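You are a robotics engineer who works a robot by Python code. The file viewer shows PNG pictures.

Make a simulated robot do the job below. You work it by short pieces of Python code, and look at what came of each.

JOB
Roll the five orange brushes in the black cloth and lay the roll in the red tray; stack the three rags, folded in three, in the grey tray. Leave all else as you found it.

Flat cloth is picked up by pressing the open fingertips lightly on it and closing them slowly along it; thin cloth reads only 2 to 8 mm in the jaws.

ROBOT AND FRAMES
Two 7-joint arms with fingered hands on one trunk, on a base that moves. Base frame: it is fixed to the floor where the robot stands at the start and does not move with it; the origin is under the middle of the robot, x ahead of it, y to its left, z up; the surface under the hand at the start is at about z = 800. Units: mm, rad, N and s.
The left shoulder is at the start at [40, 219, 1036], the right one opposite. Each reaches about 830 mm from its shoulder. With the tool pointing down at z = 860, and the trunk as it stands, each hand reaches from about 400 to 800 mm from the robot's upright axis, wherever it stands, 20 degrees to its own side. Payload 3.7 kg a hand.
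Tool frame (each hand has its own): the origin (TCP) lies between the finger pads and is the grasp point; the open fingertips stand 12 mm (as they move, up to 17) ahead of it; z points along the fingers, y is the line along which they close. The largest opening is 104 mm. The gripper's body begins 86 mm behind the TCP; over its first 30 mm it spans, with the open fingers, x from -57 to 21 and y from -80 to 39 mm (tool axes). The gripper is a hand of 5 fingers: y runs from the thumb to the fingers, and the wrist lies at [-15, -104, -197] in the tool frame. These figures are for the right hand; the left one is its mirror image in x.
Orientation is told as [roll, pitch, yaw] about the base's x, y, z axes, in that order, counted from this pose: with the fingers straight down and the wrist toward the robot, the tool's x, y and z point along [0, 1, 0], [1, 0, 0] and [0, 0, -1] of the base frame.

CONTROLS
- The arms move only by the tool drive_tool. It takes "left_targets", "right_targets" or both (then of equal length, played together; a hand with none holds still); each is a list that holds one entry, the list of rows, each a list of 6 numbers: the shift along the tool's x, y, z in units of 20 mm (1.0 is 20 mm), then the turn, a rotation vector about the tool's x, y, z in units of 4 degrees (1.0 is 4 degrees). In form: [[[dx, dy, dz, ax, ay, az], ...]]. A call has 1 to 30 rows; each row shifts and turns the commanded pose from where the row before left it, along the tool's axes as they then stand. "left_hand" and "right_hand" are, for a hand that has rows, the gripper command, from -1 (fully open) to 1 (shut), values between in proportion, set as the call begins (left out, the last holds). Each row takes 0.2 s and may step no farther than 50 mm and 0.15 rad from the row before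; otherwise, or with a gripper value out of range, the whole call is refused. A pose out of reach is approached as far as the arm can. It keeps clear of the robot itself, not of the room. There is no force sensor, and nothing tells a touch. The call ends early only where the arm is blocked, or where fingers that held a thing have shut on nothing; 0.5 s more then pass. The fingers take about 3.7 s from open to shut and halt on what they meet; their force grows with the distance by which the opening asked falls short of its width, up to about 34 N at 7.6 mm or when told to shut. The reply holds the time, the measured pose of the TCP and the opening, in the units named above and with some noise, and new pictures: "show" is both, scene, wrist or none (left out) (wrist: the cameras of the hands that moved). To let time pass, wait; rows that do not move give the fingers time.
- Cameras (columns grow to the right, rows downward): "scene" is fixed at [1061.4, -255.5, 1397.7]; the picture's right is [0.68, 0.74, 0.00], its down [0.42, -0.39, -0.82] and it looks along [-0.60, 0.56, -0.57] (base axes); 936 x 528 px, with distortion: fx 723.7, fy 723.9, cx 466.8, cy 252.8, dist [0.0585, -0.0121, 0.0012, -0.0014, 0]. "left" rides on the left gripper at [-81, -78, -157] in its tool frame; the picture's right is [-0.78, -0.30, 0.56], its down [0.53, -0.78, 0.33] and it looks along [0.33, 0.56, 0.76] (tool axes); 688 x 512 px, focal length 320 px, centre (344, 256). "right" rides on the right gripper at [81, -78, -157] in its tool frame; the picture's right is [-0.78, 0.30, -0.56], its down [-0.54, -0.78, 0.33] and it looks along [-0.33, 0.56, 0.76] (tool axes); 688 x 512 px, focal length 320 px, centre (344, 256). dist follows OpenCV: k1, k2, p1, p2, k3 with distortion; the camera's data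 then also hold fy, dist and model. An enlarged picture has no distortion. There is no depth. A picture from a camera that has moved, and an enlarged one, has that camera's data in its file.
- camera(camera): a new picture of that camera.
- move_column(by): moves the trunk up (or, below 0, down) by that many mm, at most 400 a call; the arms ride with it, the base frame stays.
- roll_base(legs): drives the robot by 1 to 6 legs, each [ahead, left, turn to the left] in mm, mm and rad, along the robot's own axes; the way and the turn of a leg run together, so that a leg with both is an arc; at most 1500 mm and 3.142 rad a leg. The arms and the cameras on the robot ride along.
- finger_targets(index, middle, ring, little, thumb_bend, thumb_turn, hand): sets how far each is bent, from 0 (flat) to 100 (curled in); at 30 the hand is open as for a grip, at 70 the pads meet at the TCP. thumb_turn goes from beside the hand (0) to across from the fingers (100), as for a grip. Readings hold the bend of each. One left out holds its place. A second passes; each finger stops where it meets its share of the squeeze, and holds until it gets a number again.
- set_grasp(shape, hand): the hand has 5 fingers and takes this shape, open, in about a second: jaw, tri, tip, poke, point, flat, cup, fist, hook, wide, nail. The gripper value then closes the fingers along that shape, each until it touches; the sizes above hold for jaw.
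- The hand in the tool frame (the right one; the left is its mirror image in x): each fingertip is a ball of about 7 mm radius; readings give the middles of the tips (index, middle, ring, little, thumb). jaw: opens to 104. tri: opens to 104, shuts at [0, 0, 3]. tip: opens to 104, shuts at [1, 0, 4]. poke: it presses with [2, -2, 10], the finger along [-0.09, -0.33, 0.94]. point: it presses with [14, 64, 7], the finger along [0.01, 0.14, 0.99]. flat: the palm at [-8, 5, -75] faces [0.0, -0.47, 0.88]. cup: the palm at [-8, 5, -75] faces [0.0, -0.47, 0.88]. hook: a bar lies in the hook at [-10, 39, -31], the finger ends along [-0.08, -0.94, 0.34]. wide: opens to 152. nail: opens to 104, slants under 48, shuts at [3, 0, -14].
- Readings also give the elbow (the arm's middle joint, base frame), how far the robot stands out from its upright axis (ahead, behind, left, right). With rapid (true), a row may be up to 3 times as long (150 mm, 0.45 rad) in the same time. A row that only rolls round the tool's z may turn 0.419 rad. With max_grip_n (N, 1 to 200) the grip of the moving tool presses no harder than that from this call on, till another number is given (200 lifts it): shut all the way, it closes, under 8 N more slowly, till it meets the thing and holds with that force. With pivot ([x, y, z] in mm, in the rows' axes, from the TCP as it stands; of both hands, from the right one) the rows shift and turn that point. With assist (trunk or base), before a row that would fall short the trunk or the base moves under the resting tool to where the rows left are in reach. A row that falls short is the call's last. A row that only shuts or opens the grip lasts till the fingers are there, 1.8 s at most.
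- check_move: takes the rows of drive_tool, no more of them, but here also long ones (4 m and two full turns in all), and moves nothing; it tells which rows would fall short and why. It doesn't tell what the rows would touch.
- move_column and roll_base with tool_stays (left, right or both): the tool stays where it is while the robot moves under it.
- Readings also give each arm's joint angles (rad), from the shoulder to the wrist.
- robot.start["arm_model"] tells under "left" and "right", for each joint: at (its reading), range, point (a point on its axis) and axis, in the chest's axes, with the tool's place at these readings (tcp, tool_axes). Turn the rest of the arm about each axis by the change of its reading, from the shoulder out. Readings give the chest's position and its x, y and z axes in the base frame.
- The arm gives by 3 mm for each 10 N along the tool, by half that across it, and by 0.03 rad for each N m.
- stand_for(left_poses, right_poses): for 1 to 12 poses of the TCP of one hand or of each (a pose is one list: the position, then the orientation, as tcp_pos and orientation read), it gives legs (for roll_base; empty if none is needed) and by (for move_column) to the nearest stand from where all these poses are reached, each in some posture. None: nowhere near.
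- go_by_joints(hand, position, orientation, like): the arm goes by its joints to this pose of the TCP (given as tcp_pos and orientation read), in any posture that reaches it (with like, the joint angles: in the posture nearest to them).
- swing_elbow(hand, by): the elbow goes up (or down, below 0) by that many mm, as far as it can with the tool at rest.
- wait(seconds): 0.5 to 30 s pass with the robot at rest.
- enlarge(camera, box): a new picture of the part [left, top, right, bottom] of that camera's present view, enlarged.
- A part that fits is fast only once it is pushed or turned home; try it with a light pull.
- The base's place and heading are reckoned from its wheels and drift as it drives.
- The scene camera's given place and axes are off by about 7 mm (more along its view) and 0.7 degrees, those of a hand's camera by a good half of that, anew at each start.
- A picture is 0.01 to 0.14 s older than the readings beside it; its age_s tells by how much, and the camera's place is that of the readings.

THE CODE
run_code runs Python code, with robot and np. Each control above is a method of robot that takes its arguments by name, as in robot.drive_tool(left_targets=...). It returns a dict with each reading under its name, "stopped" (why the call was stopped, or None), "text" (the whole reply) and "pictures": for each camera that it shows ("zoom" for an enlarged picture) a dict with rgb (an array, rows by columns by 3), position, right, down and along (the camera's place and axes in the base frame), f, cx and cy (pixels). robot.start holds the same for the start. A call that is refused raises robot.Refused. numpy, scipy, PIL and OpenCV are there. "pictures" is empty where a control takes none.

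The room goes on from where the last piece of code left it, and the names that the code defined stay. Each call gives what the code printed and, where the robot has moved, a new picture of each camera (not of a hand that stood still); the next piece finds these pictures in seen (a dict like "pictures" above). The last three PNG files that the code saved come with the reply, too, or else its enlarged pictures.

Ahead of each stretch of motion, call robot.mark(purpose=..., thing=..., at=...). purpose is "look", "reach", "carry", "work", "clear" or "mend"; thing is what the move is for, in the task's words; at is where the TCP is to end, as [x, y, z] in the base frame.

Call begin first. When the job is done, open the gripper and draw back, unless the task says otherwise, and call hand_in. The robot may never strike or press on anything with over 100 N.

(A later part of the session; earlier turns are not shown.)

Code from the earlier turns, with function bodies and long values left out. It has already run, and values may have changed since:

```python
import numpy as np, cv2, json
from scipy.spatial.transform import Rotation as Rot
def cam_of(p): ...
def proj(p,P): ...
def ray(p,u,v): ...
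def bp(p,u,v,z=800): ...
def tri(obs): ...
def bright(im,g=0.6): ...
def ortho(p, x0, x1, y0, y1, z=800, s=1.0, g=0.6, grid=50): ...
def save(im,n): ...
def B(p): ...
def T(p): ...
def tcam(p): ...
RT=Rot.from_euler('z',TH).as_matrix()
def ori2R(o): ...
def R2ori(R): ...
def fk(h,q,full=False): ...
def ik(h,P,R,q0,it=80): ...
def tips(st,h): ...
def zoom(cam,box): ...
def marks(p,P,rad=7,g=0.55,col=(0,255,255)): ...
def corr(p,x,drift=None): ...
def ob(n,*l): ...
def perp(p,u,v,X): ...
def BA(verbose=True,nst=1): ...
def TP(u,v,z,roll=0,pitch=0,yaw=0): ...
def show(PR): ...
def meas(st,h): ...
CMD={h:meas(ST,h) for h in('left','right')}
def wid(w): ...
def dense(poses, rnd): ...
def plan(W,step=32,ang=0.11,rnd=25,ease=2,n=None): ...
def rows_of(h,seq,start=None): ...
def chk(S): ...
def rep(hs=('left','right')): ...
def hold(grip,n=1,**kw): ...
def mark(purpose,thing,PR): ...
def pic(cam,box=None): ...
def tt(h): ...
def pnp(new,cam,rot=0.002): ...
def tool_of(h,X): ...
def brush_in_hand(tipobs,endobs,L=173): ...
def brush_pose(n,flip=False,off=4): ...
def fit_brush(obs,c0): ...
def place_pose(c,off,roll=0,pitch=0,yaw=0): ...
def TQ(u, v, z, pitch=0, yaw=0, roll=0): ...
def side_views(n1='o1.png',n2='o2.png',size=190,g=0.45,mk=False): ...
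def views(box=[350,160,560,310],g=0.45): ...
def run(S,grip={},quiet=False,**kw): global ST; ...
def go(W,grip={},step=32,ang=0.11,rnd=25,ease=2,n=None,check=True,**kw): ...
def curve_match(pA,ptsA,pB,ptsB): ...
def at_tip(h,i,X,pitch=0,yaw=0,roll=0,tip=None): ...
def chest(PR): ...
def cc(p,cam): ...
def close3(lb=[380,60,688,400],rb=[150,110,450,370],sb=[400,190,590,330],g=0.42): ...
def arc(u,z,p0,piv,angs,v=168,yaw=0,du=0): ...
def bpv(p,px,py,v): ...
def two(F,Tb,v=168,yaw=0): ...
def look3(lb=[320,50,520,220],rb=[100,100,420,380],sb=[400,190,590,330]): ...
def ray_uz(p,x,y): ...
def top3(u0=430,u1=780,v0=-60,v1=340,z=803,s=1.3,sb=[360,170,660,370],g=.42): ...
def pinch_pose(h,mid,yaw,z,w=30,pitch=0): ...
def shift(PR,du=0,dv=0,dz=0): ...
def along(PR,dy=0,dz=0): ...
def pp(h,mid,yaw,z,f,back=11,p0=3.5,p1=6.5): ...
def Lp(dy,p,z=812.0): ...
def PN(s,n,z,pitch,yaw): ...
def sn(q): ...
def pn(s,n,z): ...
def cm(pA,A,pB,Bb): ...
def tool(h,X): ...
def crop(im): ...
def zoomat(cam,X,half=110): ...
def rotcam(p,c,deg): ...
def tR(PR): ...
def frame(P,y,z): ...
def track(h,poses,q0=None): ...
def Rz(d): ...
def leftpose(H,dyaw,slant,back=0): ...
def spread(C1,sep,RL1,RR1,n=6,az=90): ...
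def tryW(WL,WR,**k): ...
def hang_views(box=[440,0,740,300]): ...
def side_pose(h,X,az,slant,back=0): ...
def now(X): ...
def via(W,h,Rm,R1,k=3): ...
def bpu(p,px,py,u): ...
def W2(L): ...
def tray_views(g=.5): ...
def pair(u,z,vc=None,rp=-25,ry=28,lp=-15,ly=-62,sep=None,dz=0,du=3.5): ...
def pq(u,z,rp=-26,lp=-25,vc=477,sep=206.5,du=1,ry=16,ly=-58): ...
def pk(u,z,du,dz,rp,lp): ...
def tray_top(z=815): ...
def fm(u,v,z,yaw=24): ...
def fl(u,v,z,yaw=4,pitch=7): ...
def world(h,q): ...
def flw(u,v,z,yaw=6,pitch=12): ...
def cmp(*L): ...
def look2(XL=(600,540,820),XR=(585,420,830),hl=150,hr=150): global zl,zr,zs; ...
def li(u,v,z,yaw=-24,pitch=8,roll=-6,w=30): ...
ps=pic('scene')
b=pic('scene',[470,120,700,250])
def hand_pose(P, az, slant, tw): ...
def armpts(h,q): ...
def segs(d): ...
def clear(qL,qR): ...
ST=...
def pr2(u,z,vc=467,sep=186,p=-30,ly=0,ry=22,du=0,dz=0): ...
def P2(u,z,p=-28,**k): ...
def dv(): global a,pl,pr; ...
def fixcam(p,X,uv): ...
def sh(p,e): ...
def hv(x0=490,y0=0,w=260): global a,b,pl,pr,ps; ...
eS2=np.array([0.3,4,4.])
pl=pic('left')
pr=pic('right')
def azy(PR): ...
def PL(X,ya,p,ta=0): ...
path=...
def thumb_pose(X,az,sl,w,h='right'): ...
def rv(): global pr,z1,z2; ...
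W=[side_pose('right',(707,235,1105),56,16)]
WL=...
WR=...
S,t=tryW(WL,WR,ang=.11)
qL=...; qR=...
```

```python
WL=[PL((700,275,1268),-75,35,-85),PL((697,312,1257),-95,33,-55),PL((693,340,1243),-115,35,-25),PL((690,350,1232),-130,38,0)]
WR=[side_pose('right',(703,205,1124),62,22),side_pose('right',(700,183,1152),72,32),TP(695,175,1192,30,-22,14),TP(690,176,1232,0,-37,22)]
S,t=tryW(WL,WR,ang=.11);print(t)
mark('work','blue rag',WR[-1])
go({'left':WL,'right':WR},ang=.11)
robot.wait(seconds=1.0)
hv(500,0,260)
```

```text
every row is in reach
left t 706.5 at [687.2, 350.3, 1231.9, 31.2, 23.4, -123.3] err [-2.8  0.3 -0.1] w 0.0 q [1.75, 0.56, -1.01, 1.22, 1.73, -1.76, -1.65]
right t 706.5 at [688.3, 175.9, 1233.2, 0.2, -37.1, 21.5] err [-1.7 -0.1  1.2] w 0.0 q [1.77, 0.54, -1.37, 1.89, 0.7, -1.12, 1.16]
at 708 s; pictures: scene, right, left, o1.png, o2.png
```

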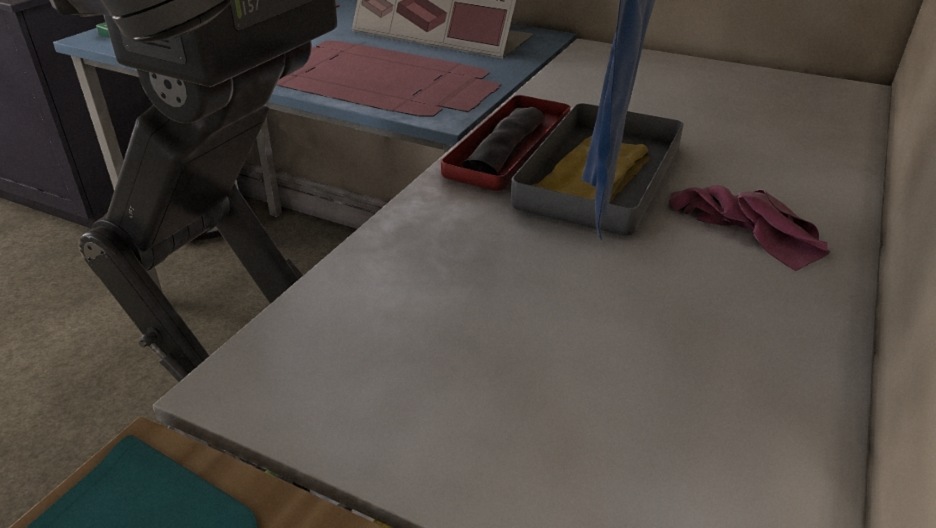

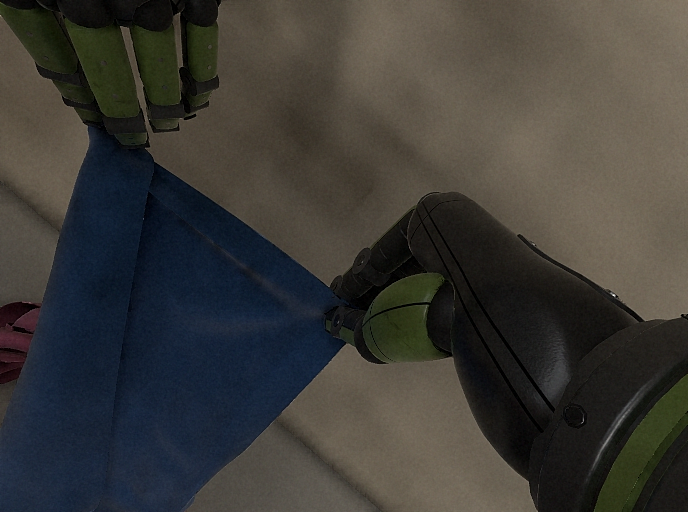

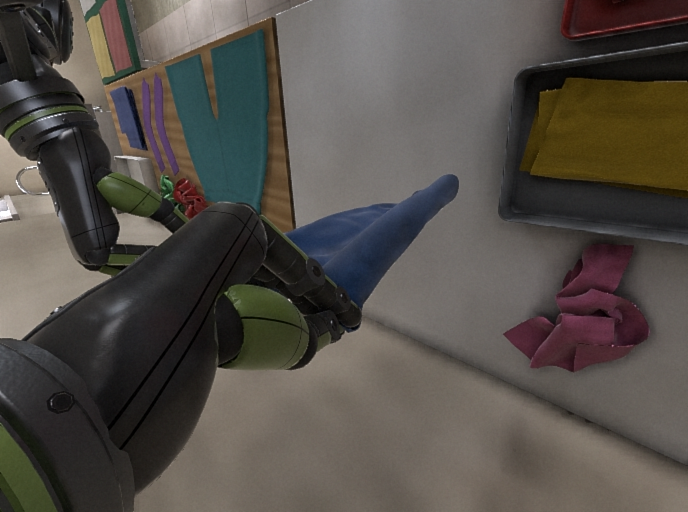

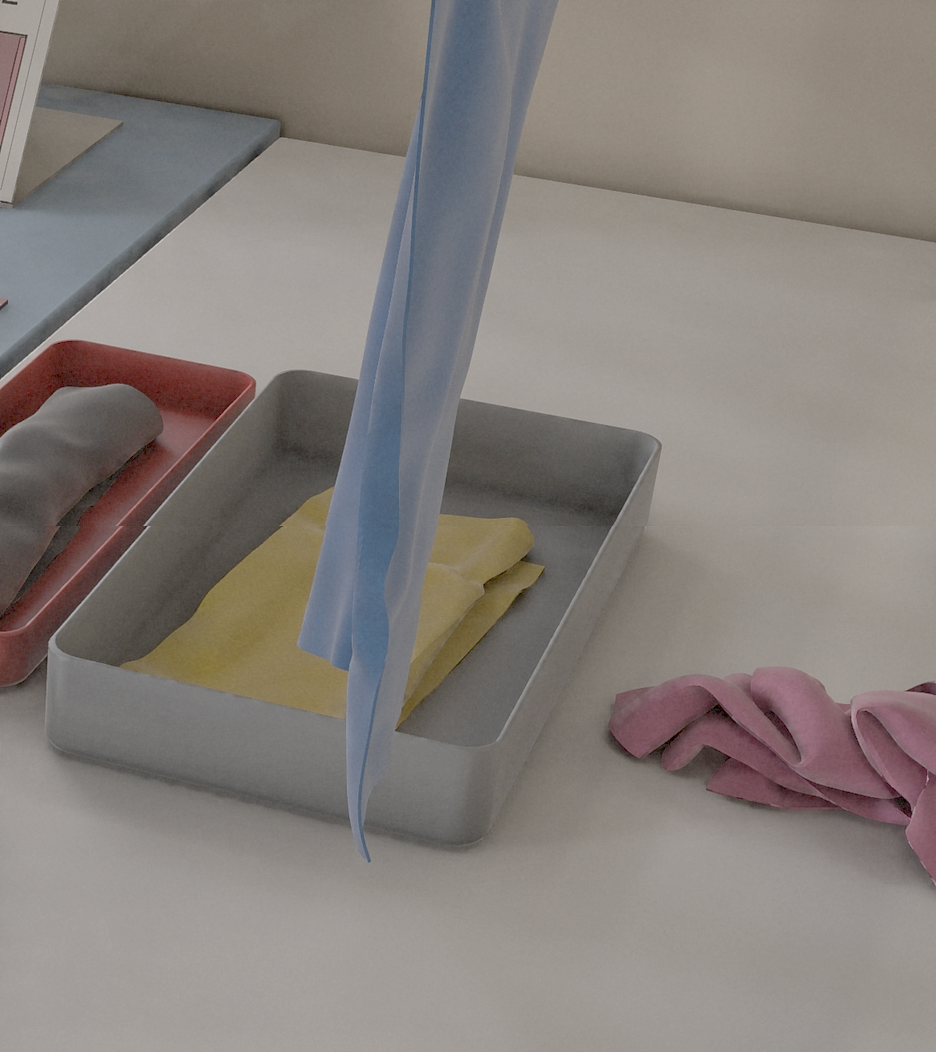

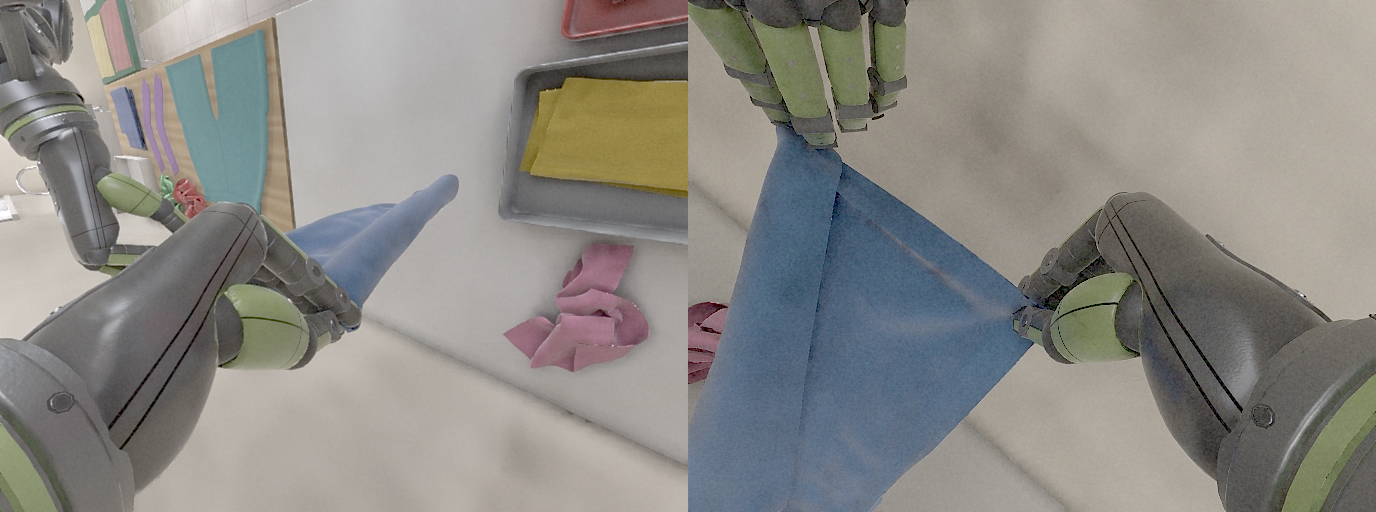

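```python
z1=pic('right',[40,90,240,239]);save(bright(z1['rgb'],.4),'o1.png')
z3=pic('left',[300,270,400,344]);save(bright(z3['rgb'],.35),'o2.png')
q0=np.array(ST['left_joint angles']);print(q0,ST['left_fingertips'],ST['left_elbow'])
for yaw in (0,20,40,60):
    P=TP(680,557,1225,0,-32,yaw)
    q,e=ik('left',*chest(P),[1.7,0.6,-1.2,1.8,-2.4,1.2,-2.0]);print(yaw,q.round(2),round(e,3))
    Q=[];worst=0
    for u,z in path:
        q,e=ik('left',*chest(TP(u,557,z,0,-max(12,min(30,12+(z-829)*.1)),yaw)),q);Q.append(q);worst=max(worst,e)
    print('   ',np.min(Q,0).round(2),np.max(Q,0).round(2),round(worst,3))
```

```text
[ 1.751  0.562 -1.009  1.223  1.733 -1.763 -1.648] [[-5.8, -0.4, 3.3], [12.9, 7.9, 5.6], [28.8, 0.8, -0.1], [41.8, 2.2, -12.3], [5.7, -0.5, 0.7]] [215.8, 664.1, 1257.0]
0 [ 1.62  1.33 -1.15  1.87 -2.07  0.98 -2.51] 0.001
    [ 0.07  1.26 -1.57  1.87 -2.83  0.58 -2.52] [ 1.62  1.8  -0.51  2.34 -2.04  1.01 -1.83] 0.001
20 [ 1.67  1.2  -1.21  1.95 -2.41  1.36 -2.11] 0.0
    [-0.1   1.13 -2.54  1.96 -2.83  0.97 -2.12] [ 2.42  1.65 -0.32  2.46 -2.38  1.37 -1.38] 0.187
40 [ 1.74  1.01 -1.31  1.89 -2.59  1.75 -1.88] 0.0
    [ 1.43  1.02 -2.32  1.9  -2.83  1.29 -1.87] [ 1.78  1.34 -1.3   2.44 -2.56  1.78 -0.94] 0.001
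60 [ 1.98  0.82 -1.68  1.71 -2.5   1.97 -1.58] 0.001
    [ 1.61  0.78 -2.34  1.72 -2.53  1.49 -1.57] [ 2.13  0.98 -1.68  2.28 -2.39  1.98 -0.69] 0.001
at 708 s; pictures: o1.png, o2.png
```

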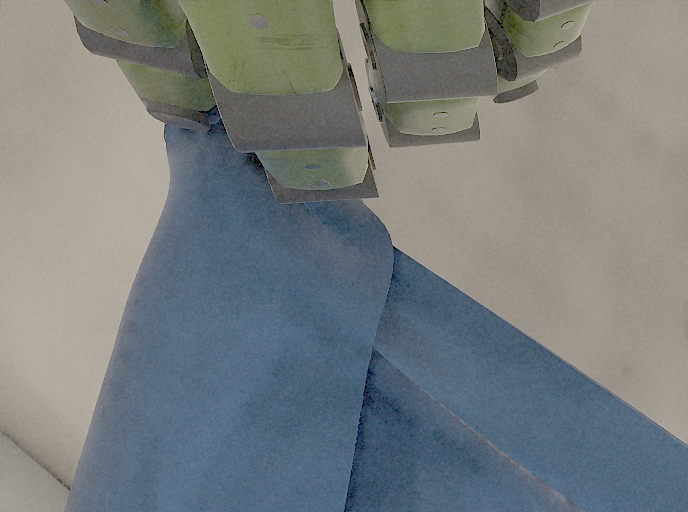

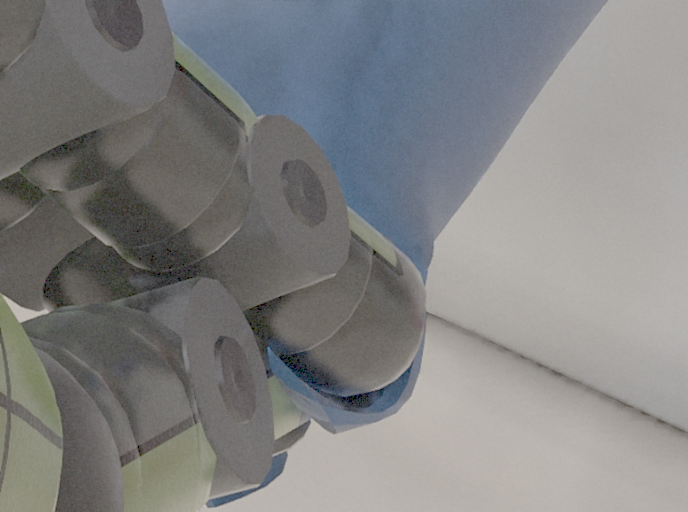

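```python
P_,R_,pts_,ax_=fk('left',q0,True);a7=R_.T@ax_[6];a7*=np.sign(a7[2]);print('axis7 in tool',a7.round(3),'wrist',(R_.T@(pts_[5]-P_)).round(),[round(np.linalg.norm(pts_[i]-pts_[j])) for i,j in ((1,3),(3,5))])
n7=np.array([0,1.,0])-a7[1]*a7;n7/=np.linalg.norm(n7);M7=np.stack([np.cross(n7,a7),n7,a7],1)
def HA(X,az,el,rho):
    P,R=hand_pose(X,az,-el,rho);return (P,R@M7.T)
def toHA(PR):
    M=RT.T@PR[1]@M7;a=M[:,2];az=np.arctan2(a[1],a[0]);l=np.array([-np.sin(az),np.cos(az),0]);up=np.cross(a,l)
    return np.degrees([az,np.arcsin(a[2]),np.arctan2(M[:,1]@l,M[:,1]@up)]).round()
print(toHA(CMD['left']),toHA(TP(680,557,1225,0,-32,40)),toHA(TP(680,557,1225,0,-45,30)))
def fa(q):
    ap=armpts('left',q);d=ap['wr']-ap['el'];return np.degrees([np.arctan2(d[1],d[0]),np.arcsin(d[2]/np.linalg.norm(d))]).round(),ap['el'].round()
print(fa(q0))
print(chk(plan({'left':[HA((690,350,1232),-40,-20,-150)]}))['text'])
```

```text
axis7 in tool [-0.     0.602  0.799] wrist [  15. -105. -197.] [318, 294]
[-68. -60. -71.] [ 40. -21.   0.] [30. -8.  0.]
(array([-34.,  38.]), array([ 434.,  548., 1257.]))
every row is in reach
left fingertips at the last pose, as now bent (base frame): [[530.0, 570.0, 1230.0], [531.0, 549.0, 1232.0], [522.0, 540.0, 1245.0], [509.0, 527.0, 1247.0], [526.0, 559.0, 1235.0]]
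at 708 s; pictures: scene
```

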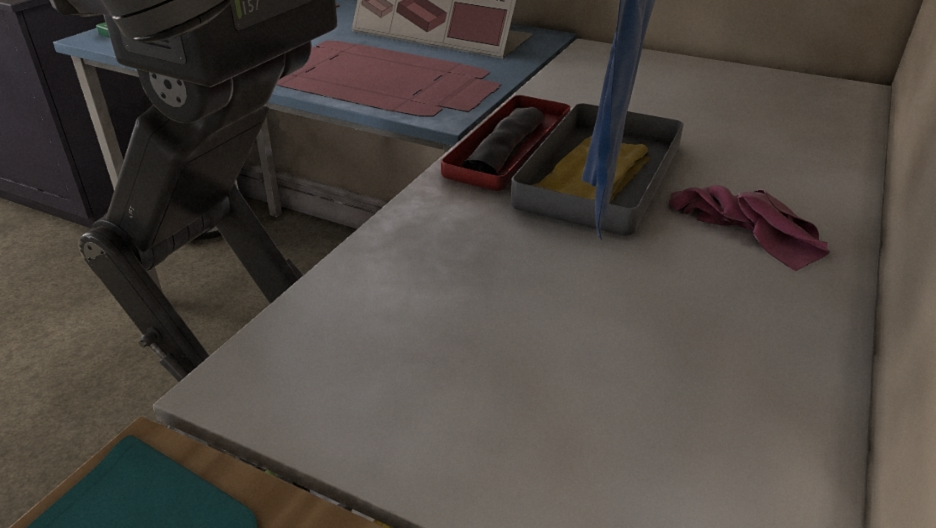

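```python
X0=np.array([690,350,1232.])
def mkpath(keys,X=lambda s:X0):
    K=np.array([toHA(CMD['left'])]+keys,float);t=np.arange(len(K));from scipy.interpolate import PchipInterpolator
    f=PchipInterpolator(t,K);ss=np.linspace(0,len(K)-1,400);PP=[HA(X(s/(len(K)-1)),*f(s)) for s in ss]
    d=np.r_[0,np.cumsum([Rot.from_matrix(PP[i][1].T@PP[i+1][1]).magnitude() for i in range(len(PP)-1)])]
    N=int(np.ceil(d[-1]/0.135))+2;k=np.arange(N)+1.;w=np.minimum(1,np.minimum(k,k[::-1])/3.);sd=np.cumsum(w)/w.sum()*d[-1]
    return [HA(X(s/(len(K)-1)),*f(s)) for s in np.interp(sd,d,ss)]
def sim(seq,h='left'):
    q=np.array(ST[h+'_joint angles']);Q=[q];worst=0
    for P in seq:
        q,e=ik(h,*chest(P),q);worst=max(worst,e);Q.append(q)
    Q=np.array(Q);return Q,worst,np.abs(np.diff(Q,axis=0)).max()
C={}
for e in (0,10,20):
  for azl in (0,20):
    C[(e,azl)]=[(-15,-42,-160),(azl,-12+e/2,-230),(-25,e,-275),(-45,e-15,-300),(-25,-25,-325),(20,-20,-355)]
for k,keys in C.items():
    seq=mkpath(keys);Q,w,st=sim(seq)
    print(k,len(seq),round(w,2),round(st,2),Q[-1].round(2),chk({'left':seq})['text'][:230].replace('\n',' '))
```

```text
(0, 0) 41 0.0 0.61 [ 2.67  0.35 -2.48  1.94 -2.03  1.09 -1.11] every row is in reach left fingertips at the last pose, as now bent (base frame): [[531.0, 560.0, 1229.0], [525.0, 580.0, 1230.0], [507.0, 585.0, 1229.0], [494.0, 593.0, 1239.0], [523.0, 569.0, 1230.0]]
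(0, 20) 42 0.0 0.63 [ 2.67  0.35 -2.48  1.94 -2.03  1.08 -1.11] every row is in reach left fingertips at the last pose, as now bent (base frame): [[531.0, 560.0, 1229.0], [525.0, 580.0, 1230.0], [507.0, 585.0, 1229.0], [494.0, 593.0, 1239.0], [523.0, 569.0, 1230.0]]
(10, 0) 41 0.0 0.22 [ 2.34  0.6  -2.03  1.94 -2.22  1.43 -1.34] every row is in reach left fingertips at the last pose, as now bent (base frame): [[531.0, 560.0, 1229.0], [525.0, 580.0, 1230.0], [507.0, 585.0, 1229.0], [494.0, 593.0, 1239.0], [523.0, 569.0, 1230.0]]
(10, 20) 43 0.0 0.65 [ 1.91  0.67 -1.5   1.94 -2.46  1.71 -1.6 ] every row is in reach left fingertips at the last pose, as now bent (base frame): [[531.0, 560.0, 1229.0], [525.0, 580.0, 1230.0], [507.0, 585.0, 1229.0], [494.0, 593.0, 1239.0], [523.0, 569.0, 1230.0]]
(20, 0) 42 0.11 1.67 [ 2.68  0.35 -2.49  1.94 -2.03  1.08 -1.11] left hand would fall short: row 24, 25, 26, 27, 28, 29, 30 (row 24: joint 3, 5 at its end (1 is at the shoulder); short by 1.0 mm and 0.122 rad; another posture of the arm reaches the last pose; with assist the robot looks for a p
(20, 20) 43 0.33 1.43 [ 2.68  0.35 -2.49  1.94 -2.03  1.08 -1.11] left hand would fall short: row 25, 26, 27, 28, 29, 30 (row 25: joint 3, 5 at its end (1 is at the shoulder); short by 1.0 mm and 0.262 rad; another posture of the arm reaches the last pose; with assist the robot looks for a place
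at 708 s; pictures: scene
```

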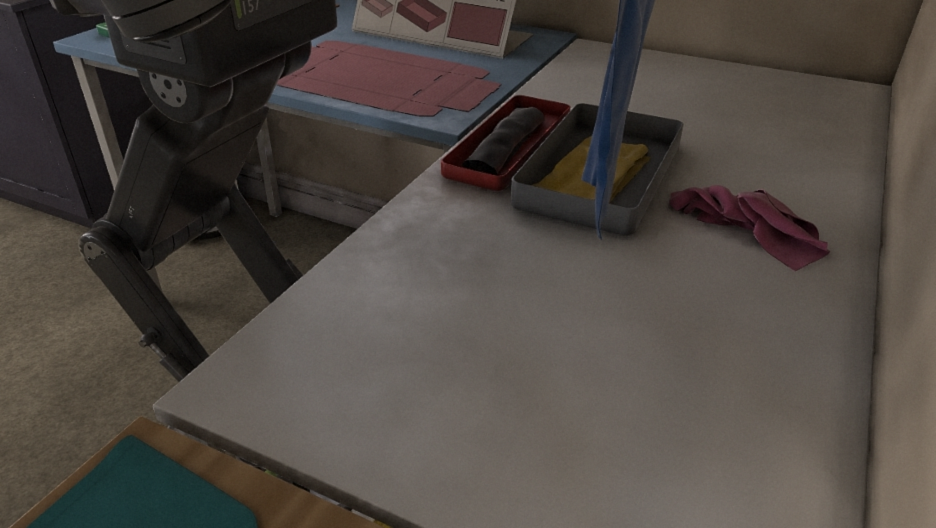

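```python
Xf=lambda s:X0+np.array([0,np.interp(s,[0,.15,.6,1],[0,-8,-4,12]),0])
best=None
for e in (4,7,10):
  for azl in (-5,0,6):
    keys=[(-15,-42,-160),(azl,-12+e/2,-230),(-25,e,-275),(-42,e-15,-300),(-25,-25,-325),(12,-18,-355)]
    seq=mkpath(keys,Xf);Q,w,st=sim(seq);print(e,azl,len(seq),round(w,2),round(st,2),chk({'left':seq})['text'][:22])
keys=[(-15,-42,-160),(0,-7,-230),(-25,10,-275),(-42,-5,-300),(-25,-25,-325),(12,-18,-355)]
seq=mkpath(keys,Xf);Q,w,st=sim(seq)
for P,q in list(zip(seq,Q[1:]))[::3]:
    z=(RT.T@P[1])[:,2];print(np.degrees([np.arctan2(z[1],z[0]),np.arcsin(z[2])]).round(),q.round(2),clear(q,ST['right_joint angles'])[0],armpts('left',q)['el'].round())
```

```text
4 -5 40 0.0 0.6 every row is in reach

4 0 40 0.0 0.59 every row is in reach

4 6 40 0.0 0.57 every row is in reach

7 -5 40 0.0 0.5 every row is in reach

7 0 40 0.0 0.48 every row is in reach

7 6 40 0.0 0.43 every row is in reach

10 -5 40 0.0 0.37 every row is in reach

10 0 40 0.0 0.39 every row is in reach

10 6 41 0.0 0.24 every row is in reach

[  0. -50.] [ 1.74  0.57 -1.01  1.25  1.72 -1.74 -1.67] (215, 'hand', 'hand') [ 432.  552. 1254.]
[  1. -31.] [ 1.7   0.69 -1.02  1.58  1.54 -1.58 -1.72] (206, 'hand', 'hand') [ 415.  582. 1239.]
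[  0. -14.] [ 1.68  0.75 -1.09  1.82  1.3  -1.5  -1.84] (182, 'hand', 'cam') [ 404.  597. 1233.]
[-6. -2.] [ 1.67  0.81 -1.18  1.99  1.08 -1.43 -2.04] (170, 'hand', 'cam') [ 393.  611. 1228.]
[-14.   9.] [ 1.65  0.87 -1.29  2.12  0.79 -1.37 -2.21] (169, 'hand', 'cam') [ 381.  624. 1220.]
[-22.  16.] [ 1.63  0.91 -1.43  2.2   0.44 -1.33 -2.37] (179, 'hand', 'cam') [ 374.  631. 1212.]
[-31.  16.] [ 1.63  0.95 -1.56  2.22  0.16 -1.27 -2.59] (199, 'hand', 'cam') [ 363.  640. 1209.]
[-46.  13.] [ 1.63  1.07 -1.65  2.18 -0.11 -0.96 -2.77] (233, 'hand', 'cam') [ 332.  663. 1206.]
[-61.   6.] [ 1.59  1.16 -1.65  2.04 -0.49 -0.52 -2.76] (251, 'hand', 'hand') [ 307.  677. 1199.]
[-73. -10.] [ 1.67  1.18 -1.62  1.86 -0.66 -0.02 -2.8 ] (259, 'hand', 'hand') [ 300.  680. 1210.]
[-74. -32.] [ 2.22  1.09 -2.11  1.78 -0.9   0.21 -2.62] (245, 'cam', 'cam') [ 298.  667. 1286.]
[-59. -52.] [ 2.64  0.83 -2.53  1.84 -1.53  0.31 -1.9 ] (189, 'cam', 'cam') [ 284.  620. 1385.]
[-20. -58.] [ 2.68  0.68 -2.5   1.98 -2.15  0.71 -1.3 ] (117, 'cam', 'cam') [ 290.  584. 1418.]
[  7. -55.] [ 2.67  0.5  -2.49  2.01 -2.21  1.   -1.16] (79, 'cam', 'cam') [ 305.  536. 1443.]
at 708 s; pictures: scene
```

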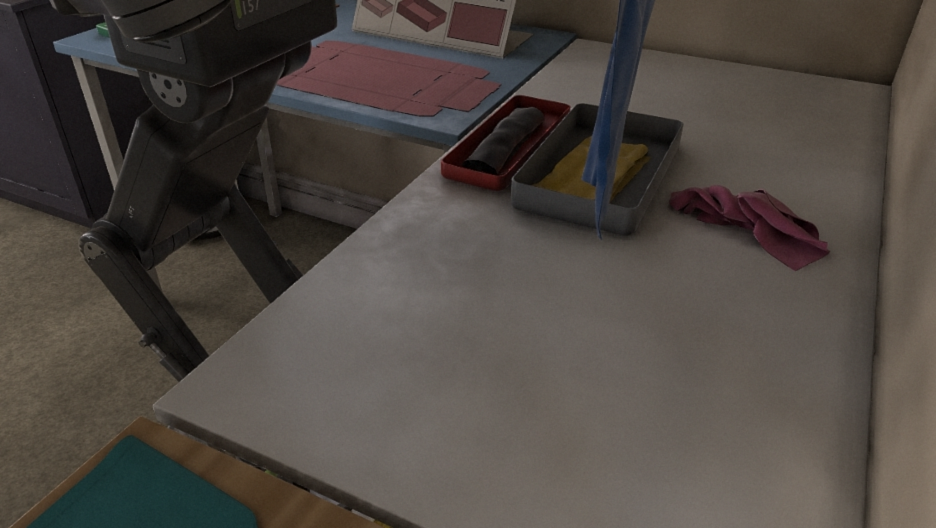

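```python
keys=[(-15,-42,-160),(4,-8,-230),(-25,8,-275),(-42,-7,-300),(-27,-24,-325),(-6,-17,-352)]
seq=mkpath(keys,Xf);Q,w,st=sim(seq);print(len(seq),w,st,clear(Q[-1],ST['right_joint angles']),show(seq[-1]));t=chk({'left':seq})['text'];print(t[:30]);assert t.startswith('every')
mark('mend','blue rag',seq[-1])
run({'left':seq[:17]})
hv(500,0,260)
print(chk({'left':seq[17:]})['text'][:200])
```

```text
39 0.0008529874307318072 0.4557473568573641 [(114, 'cam', 'cam'), (185, 'cam', 'hand')] [690.0, 362.0, 1232.0, -9.4, -35.5, 1.8]
every row is in reach
left fin
left t 711.7 at [687.7, 344.2, 1231.5, -113.8, 45.8, 51.6] err [-2.3  0.8 -0.5] w 0.0 q [1.66, 0.86, -1.5, 2.21, 0.35, -1.44, -2.39]
every row is in reach
left fingertips at the last pose, as now bent (base frame): [[524.0, 569.0, 1229.0], [529.0, 591.0, 1229.0], [514.0, 602.0, 1228.0], [505.0, 615.0, 1237.0], [522.0, 582.0, 1231.0
at 713 s; pictures: scene, left, o1.png, o2.png
```

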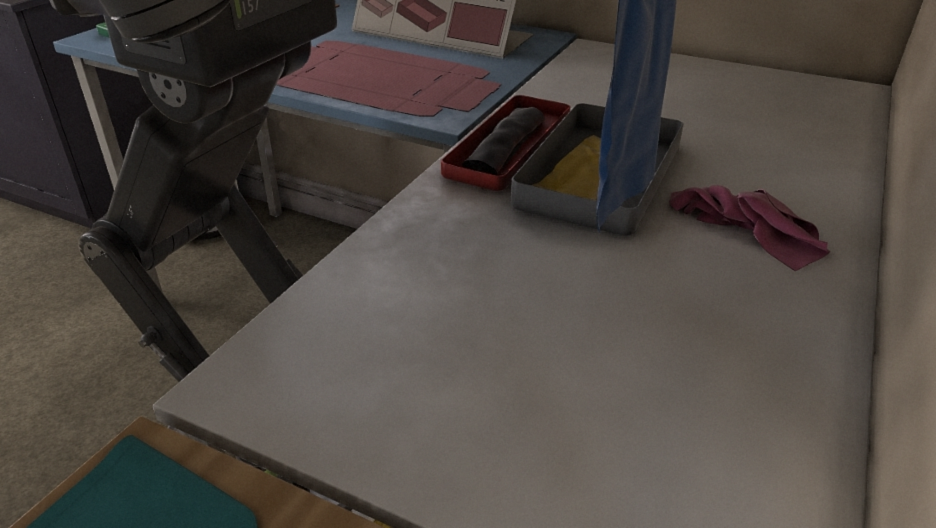

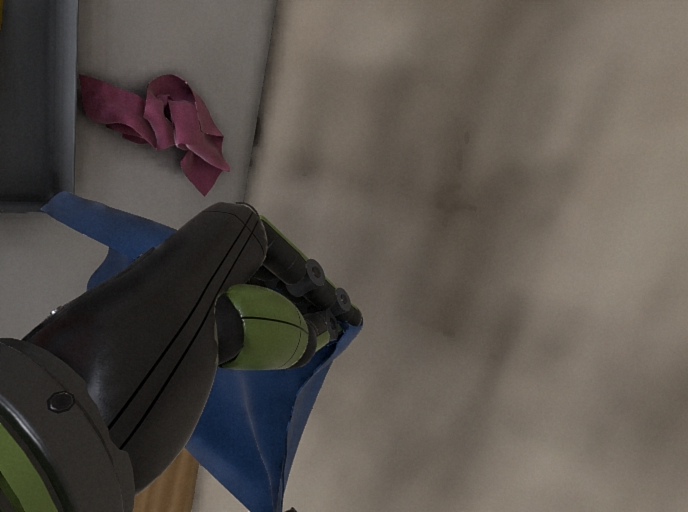

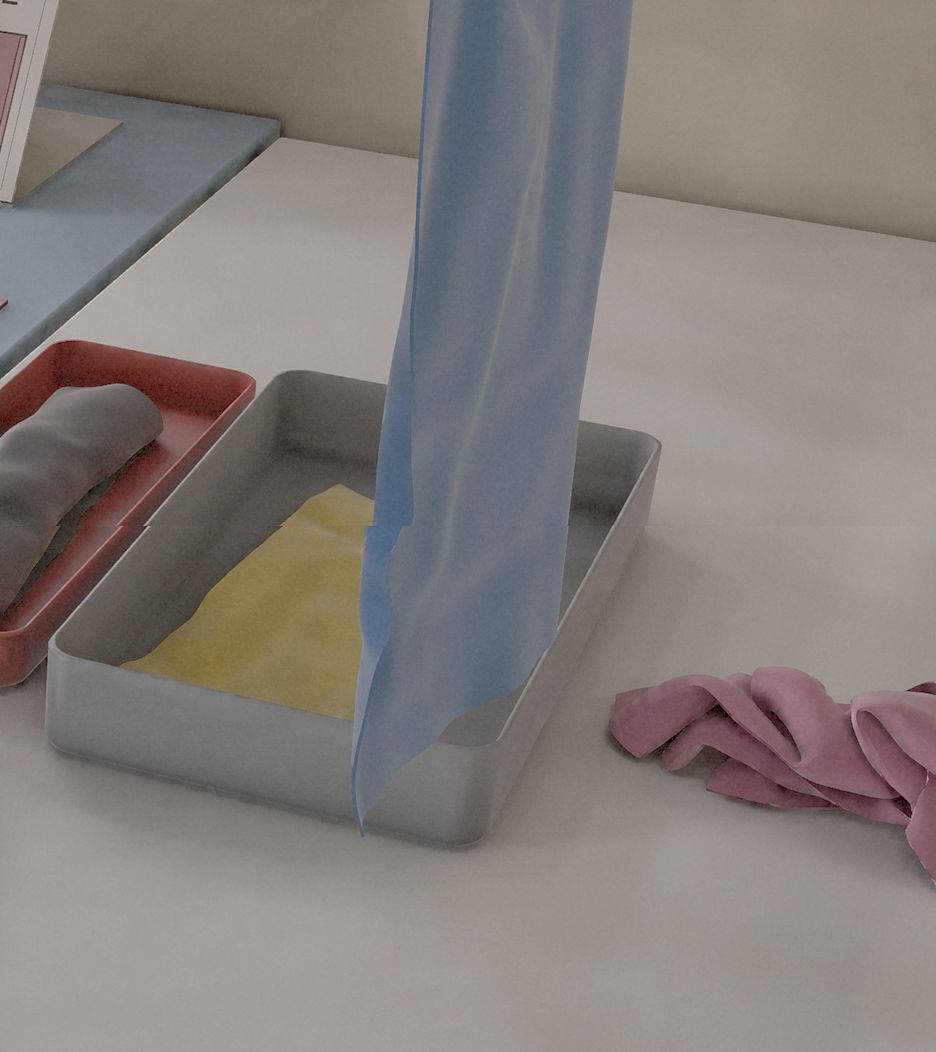

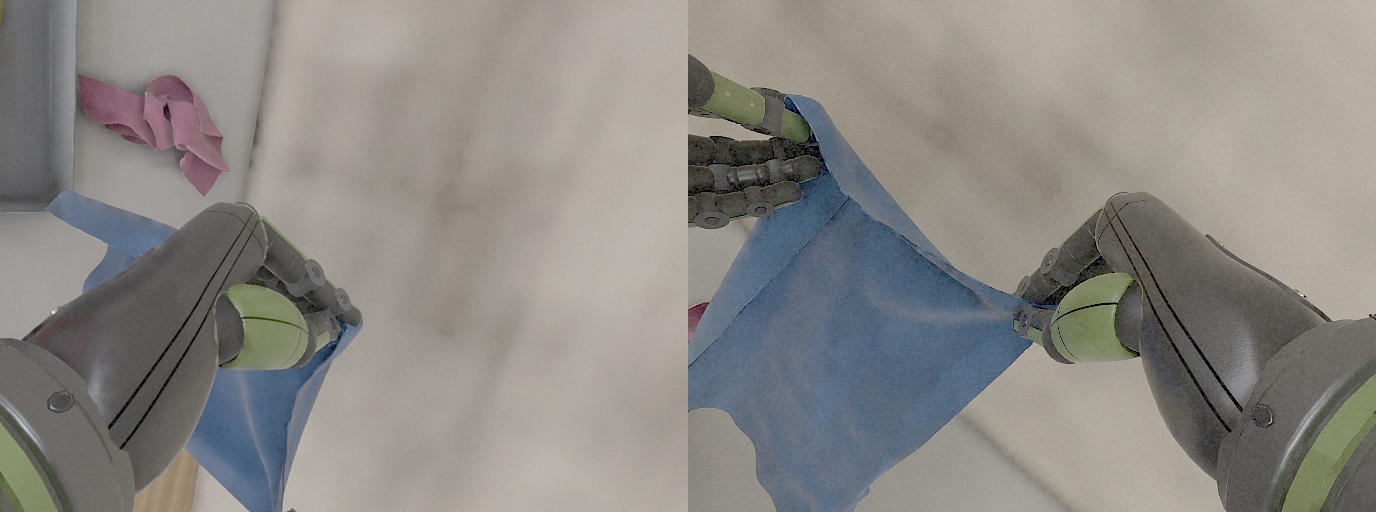

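```python
run({'left':seq[17:]})
robot.wait(seconds=1.0)
hv(500,0,260)
```

```text
left t 717.8 at [687.7, 362.6, 1231.9, -9.6, -35.6, 2.1] err [-2.3  0.6 -0.1] w 0.0 q [2.42, 0.9, -2.15, 2.05, -2.35, 0.87, -1.55]
at 720 s; pictures: scene, left, o1.png, o2.png
```

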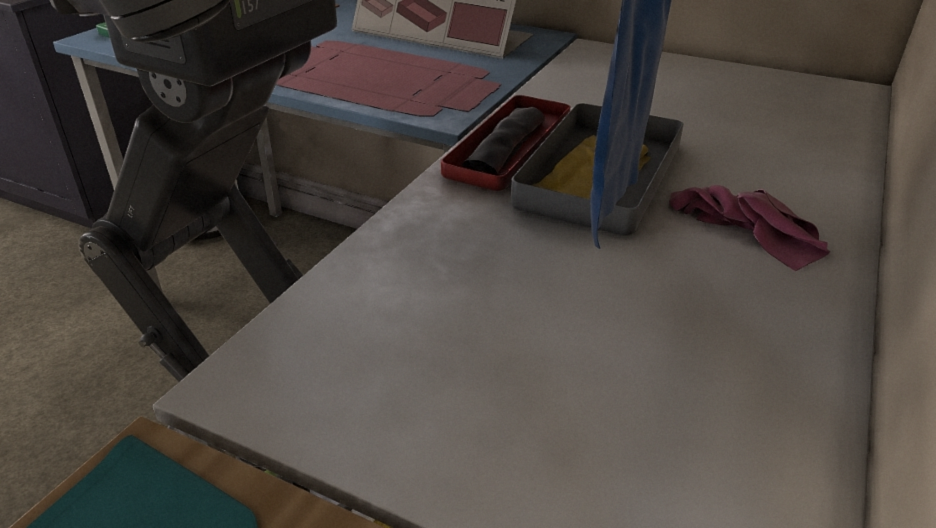

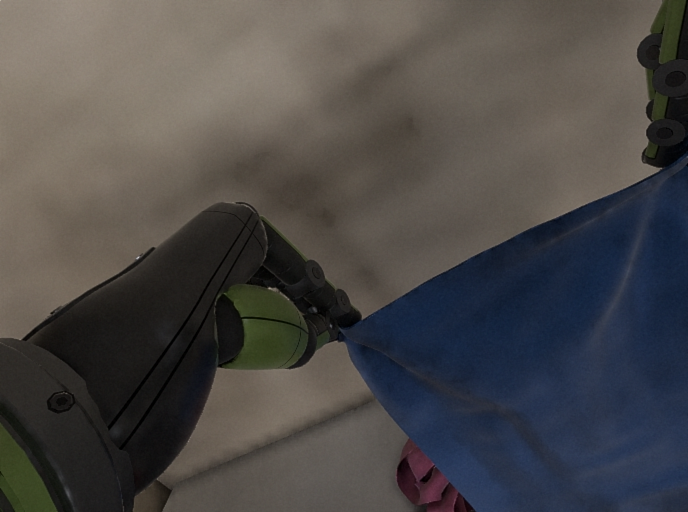

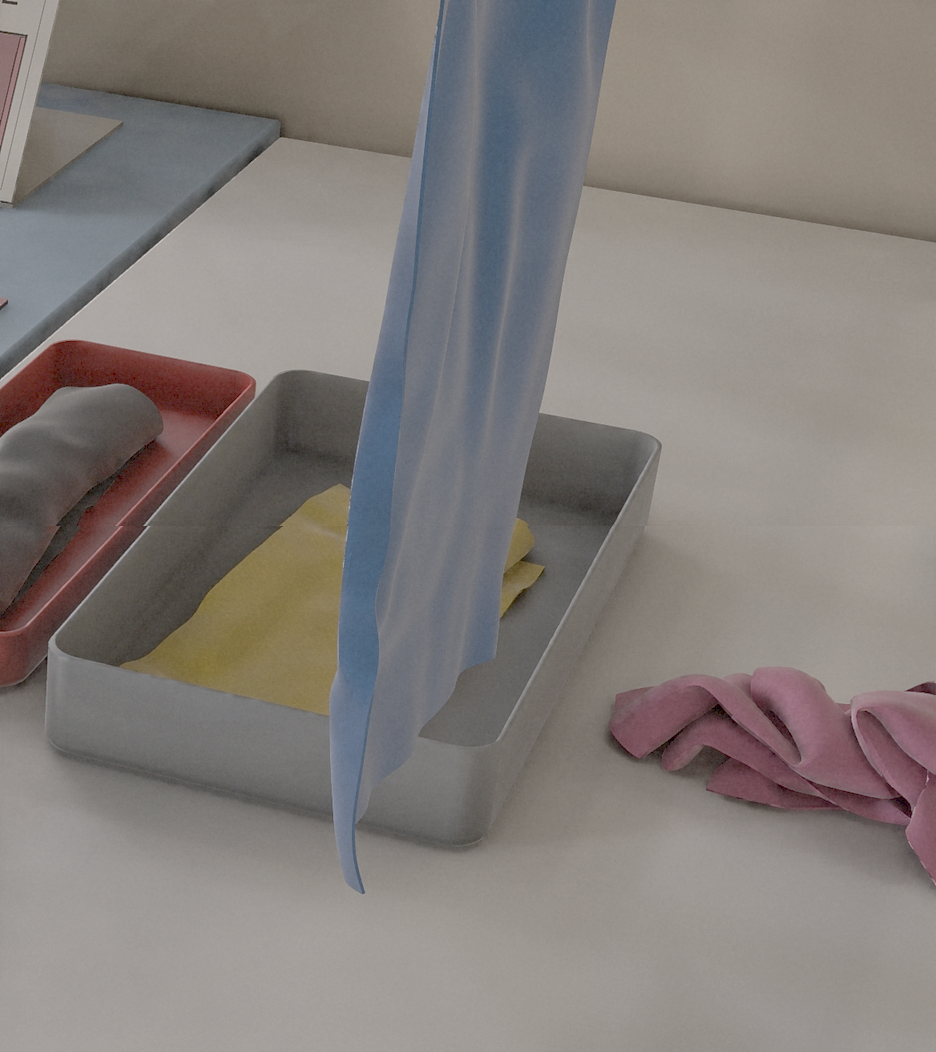

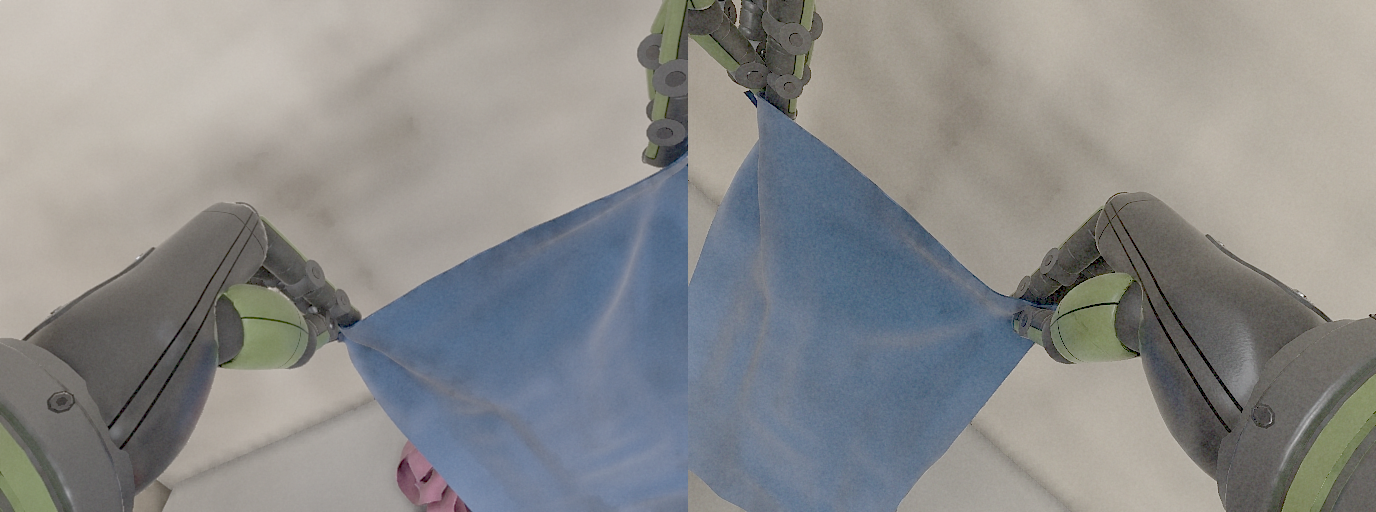

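```python
s1=pic('scene',[560,0,700,79]);s2=pic('scene',[560,75,700,154]);s3=pic('scene',[550,170,700,255])
save(np.vstack([bright(s1['rgb'],.45),bright(s2['rgb'],.45),bright(s3['rgb'],.45)]),'o1.png')
z1=pic('right',[0,70,160,189]);z3=pic('left',[300,290,460,409]);save(np.hstack([bright(z1['rgb'],.4),bright(z3['rgb'],.4)]),'o2.png')
Bz=sh(b,eS2)
for v in (150,160,170):print('D',bpv(Bz,362,893-528,v).round())
for v in (340,360,380,400):print('E',bpv(Bz,497,657-528,v).round())
print(tt('left').round(1),tt('right').round(1))
```

```text
D [718. 150. 887.]
D [715. 160. 880.]
D [713. 170. 874.]
E [711. 340. 887.]
E [707. 360. 876.]
E [703. 380. 866.]
E [699. 400. 855.]
[[ 685.7  355.9 1228.8]
 [ 698.8  374.7 1230.2]
 [ 690.   391.1 1228.6]
 [ 684.9  405.8 1237.4]
 [ 689.5  370.  1230.2]] [[ 690.7  183.2 1232. ]
 [ 697.1  165.4 1231.4]
 [ 698.2  150.5 1232.6]
 [ 699.4  133.  1243.7]
 [ 688.2  173.1 1228.2]]
at 720 s; pictures: o1.png, o2.png
```

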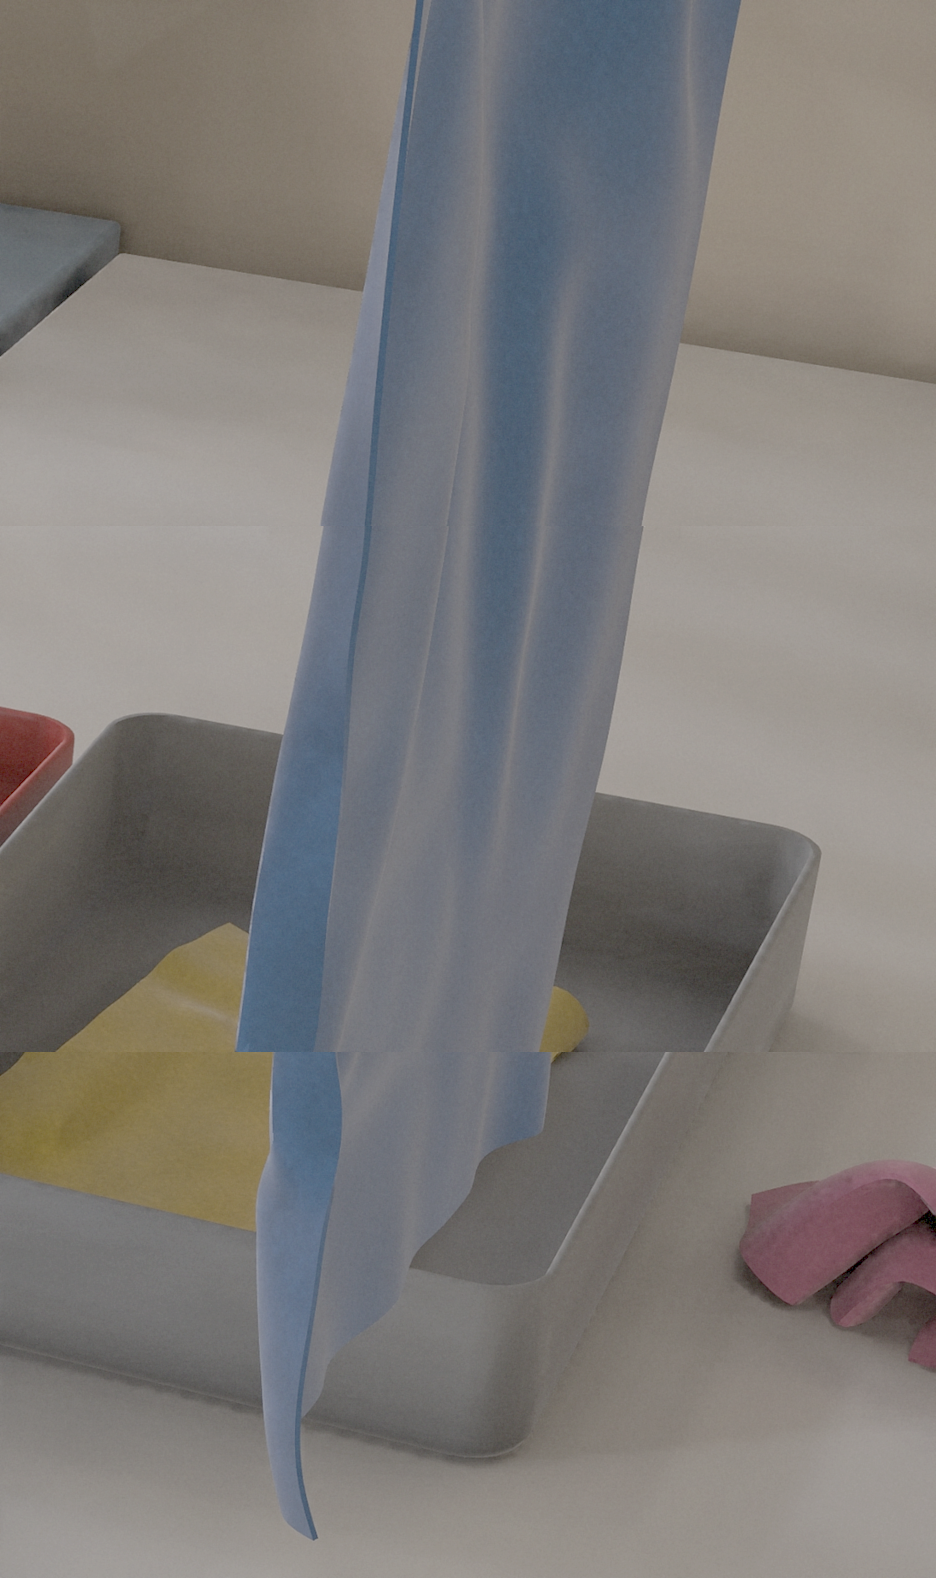

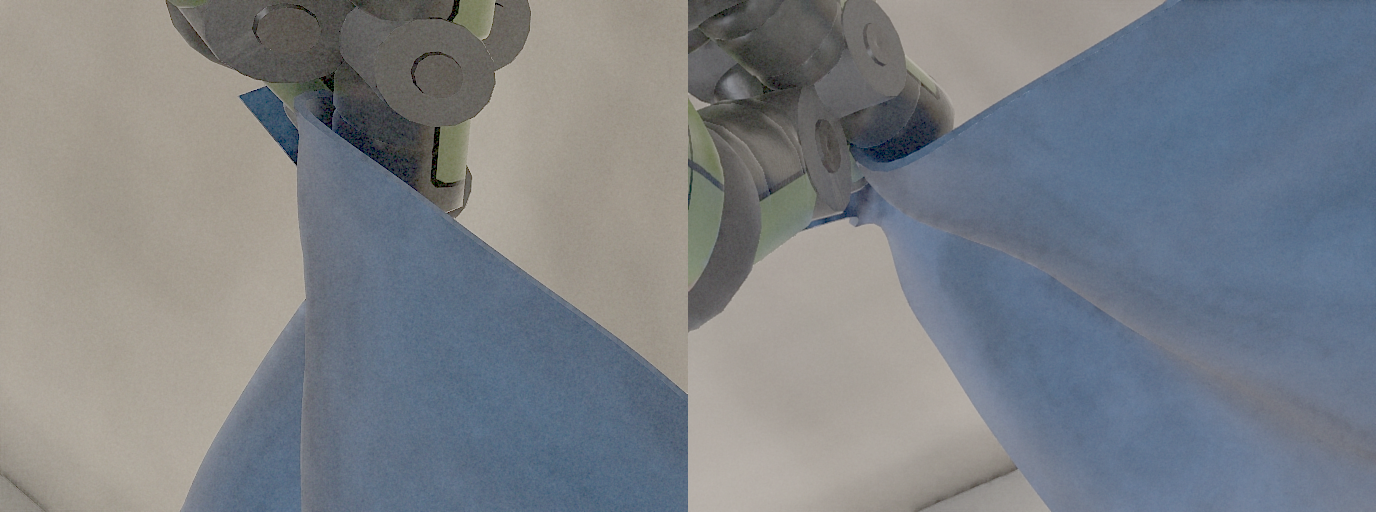

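```python
def bluemask(p):
    im=p['rgb'].astype(float);return ((im[...,2]>im[...,0]*1.25+2)).astype(np.uint8)
ML,MR,MS=bluemask(pl),bluemask(pr),bluemask(ps)
PS=sh(ps,eS2)
from scipy import ndimage
ims=[]
for z in (1200,1170,1130,1080,1030,980,930,890):
    U,V=np.meshgrid(np.arange(640,760,1.),np.arange(130,420,1.),indexing='ij');X=np.stack([U.ravel(),V.ravel(),np.full(U.size,z)],1)
    out=[]
    for p,M in ((pl,ML),(pr,MR),(PS,MS)):
        uv=proj(p,X);H,Wd=M.shape;ok=(uv[:,0]>=0)&(uv[:,0]<Wd-1)&(uv[:,1]>=0)&(uv[:,1]<H-1)
        val=np.full(len(X),.5);val[ok]=M[uv[ok,1].round().astype(int),uv[ok,0].round().astype(int)];out.append(val.reshape(U.shape))
    im=(np.stack(out,-1)*255).astype(np.uint8)[::-1,::-1];im=cv2.resize(im,None,fx=2,fy=2,interpolation=cv2.INTER_NEAREST)
    for v in range(150,420,50):cv2.line(im,(int((419-v)*2),0),(int((419-v)*2),240),(90,90,90),1);cv2.putText(im,str(v),(int((419-v)*2),12),0,.4,(0,0,0))
    for u in (660,700,740):cv2.line(im,(0,(759-u)*2),(580,(759-u)*2),(90,90,90),1)
    cv2.putText(im,'z%d'%z,(5,230),0,.6,(0,0,0),2);ims.append(im)
save(np.vstack([np.hstack(ims[i:i+2]) for i in range(0,8,2)]),'o1.png')
```

```text
at 720 s; pictures: o1.png
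```

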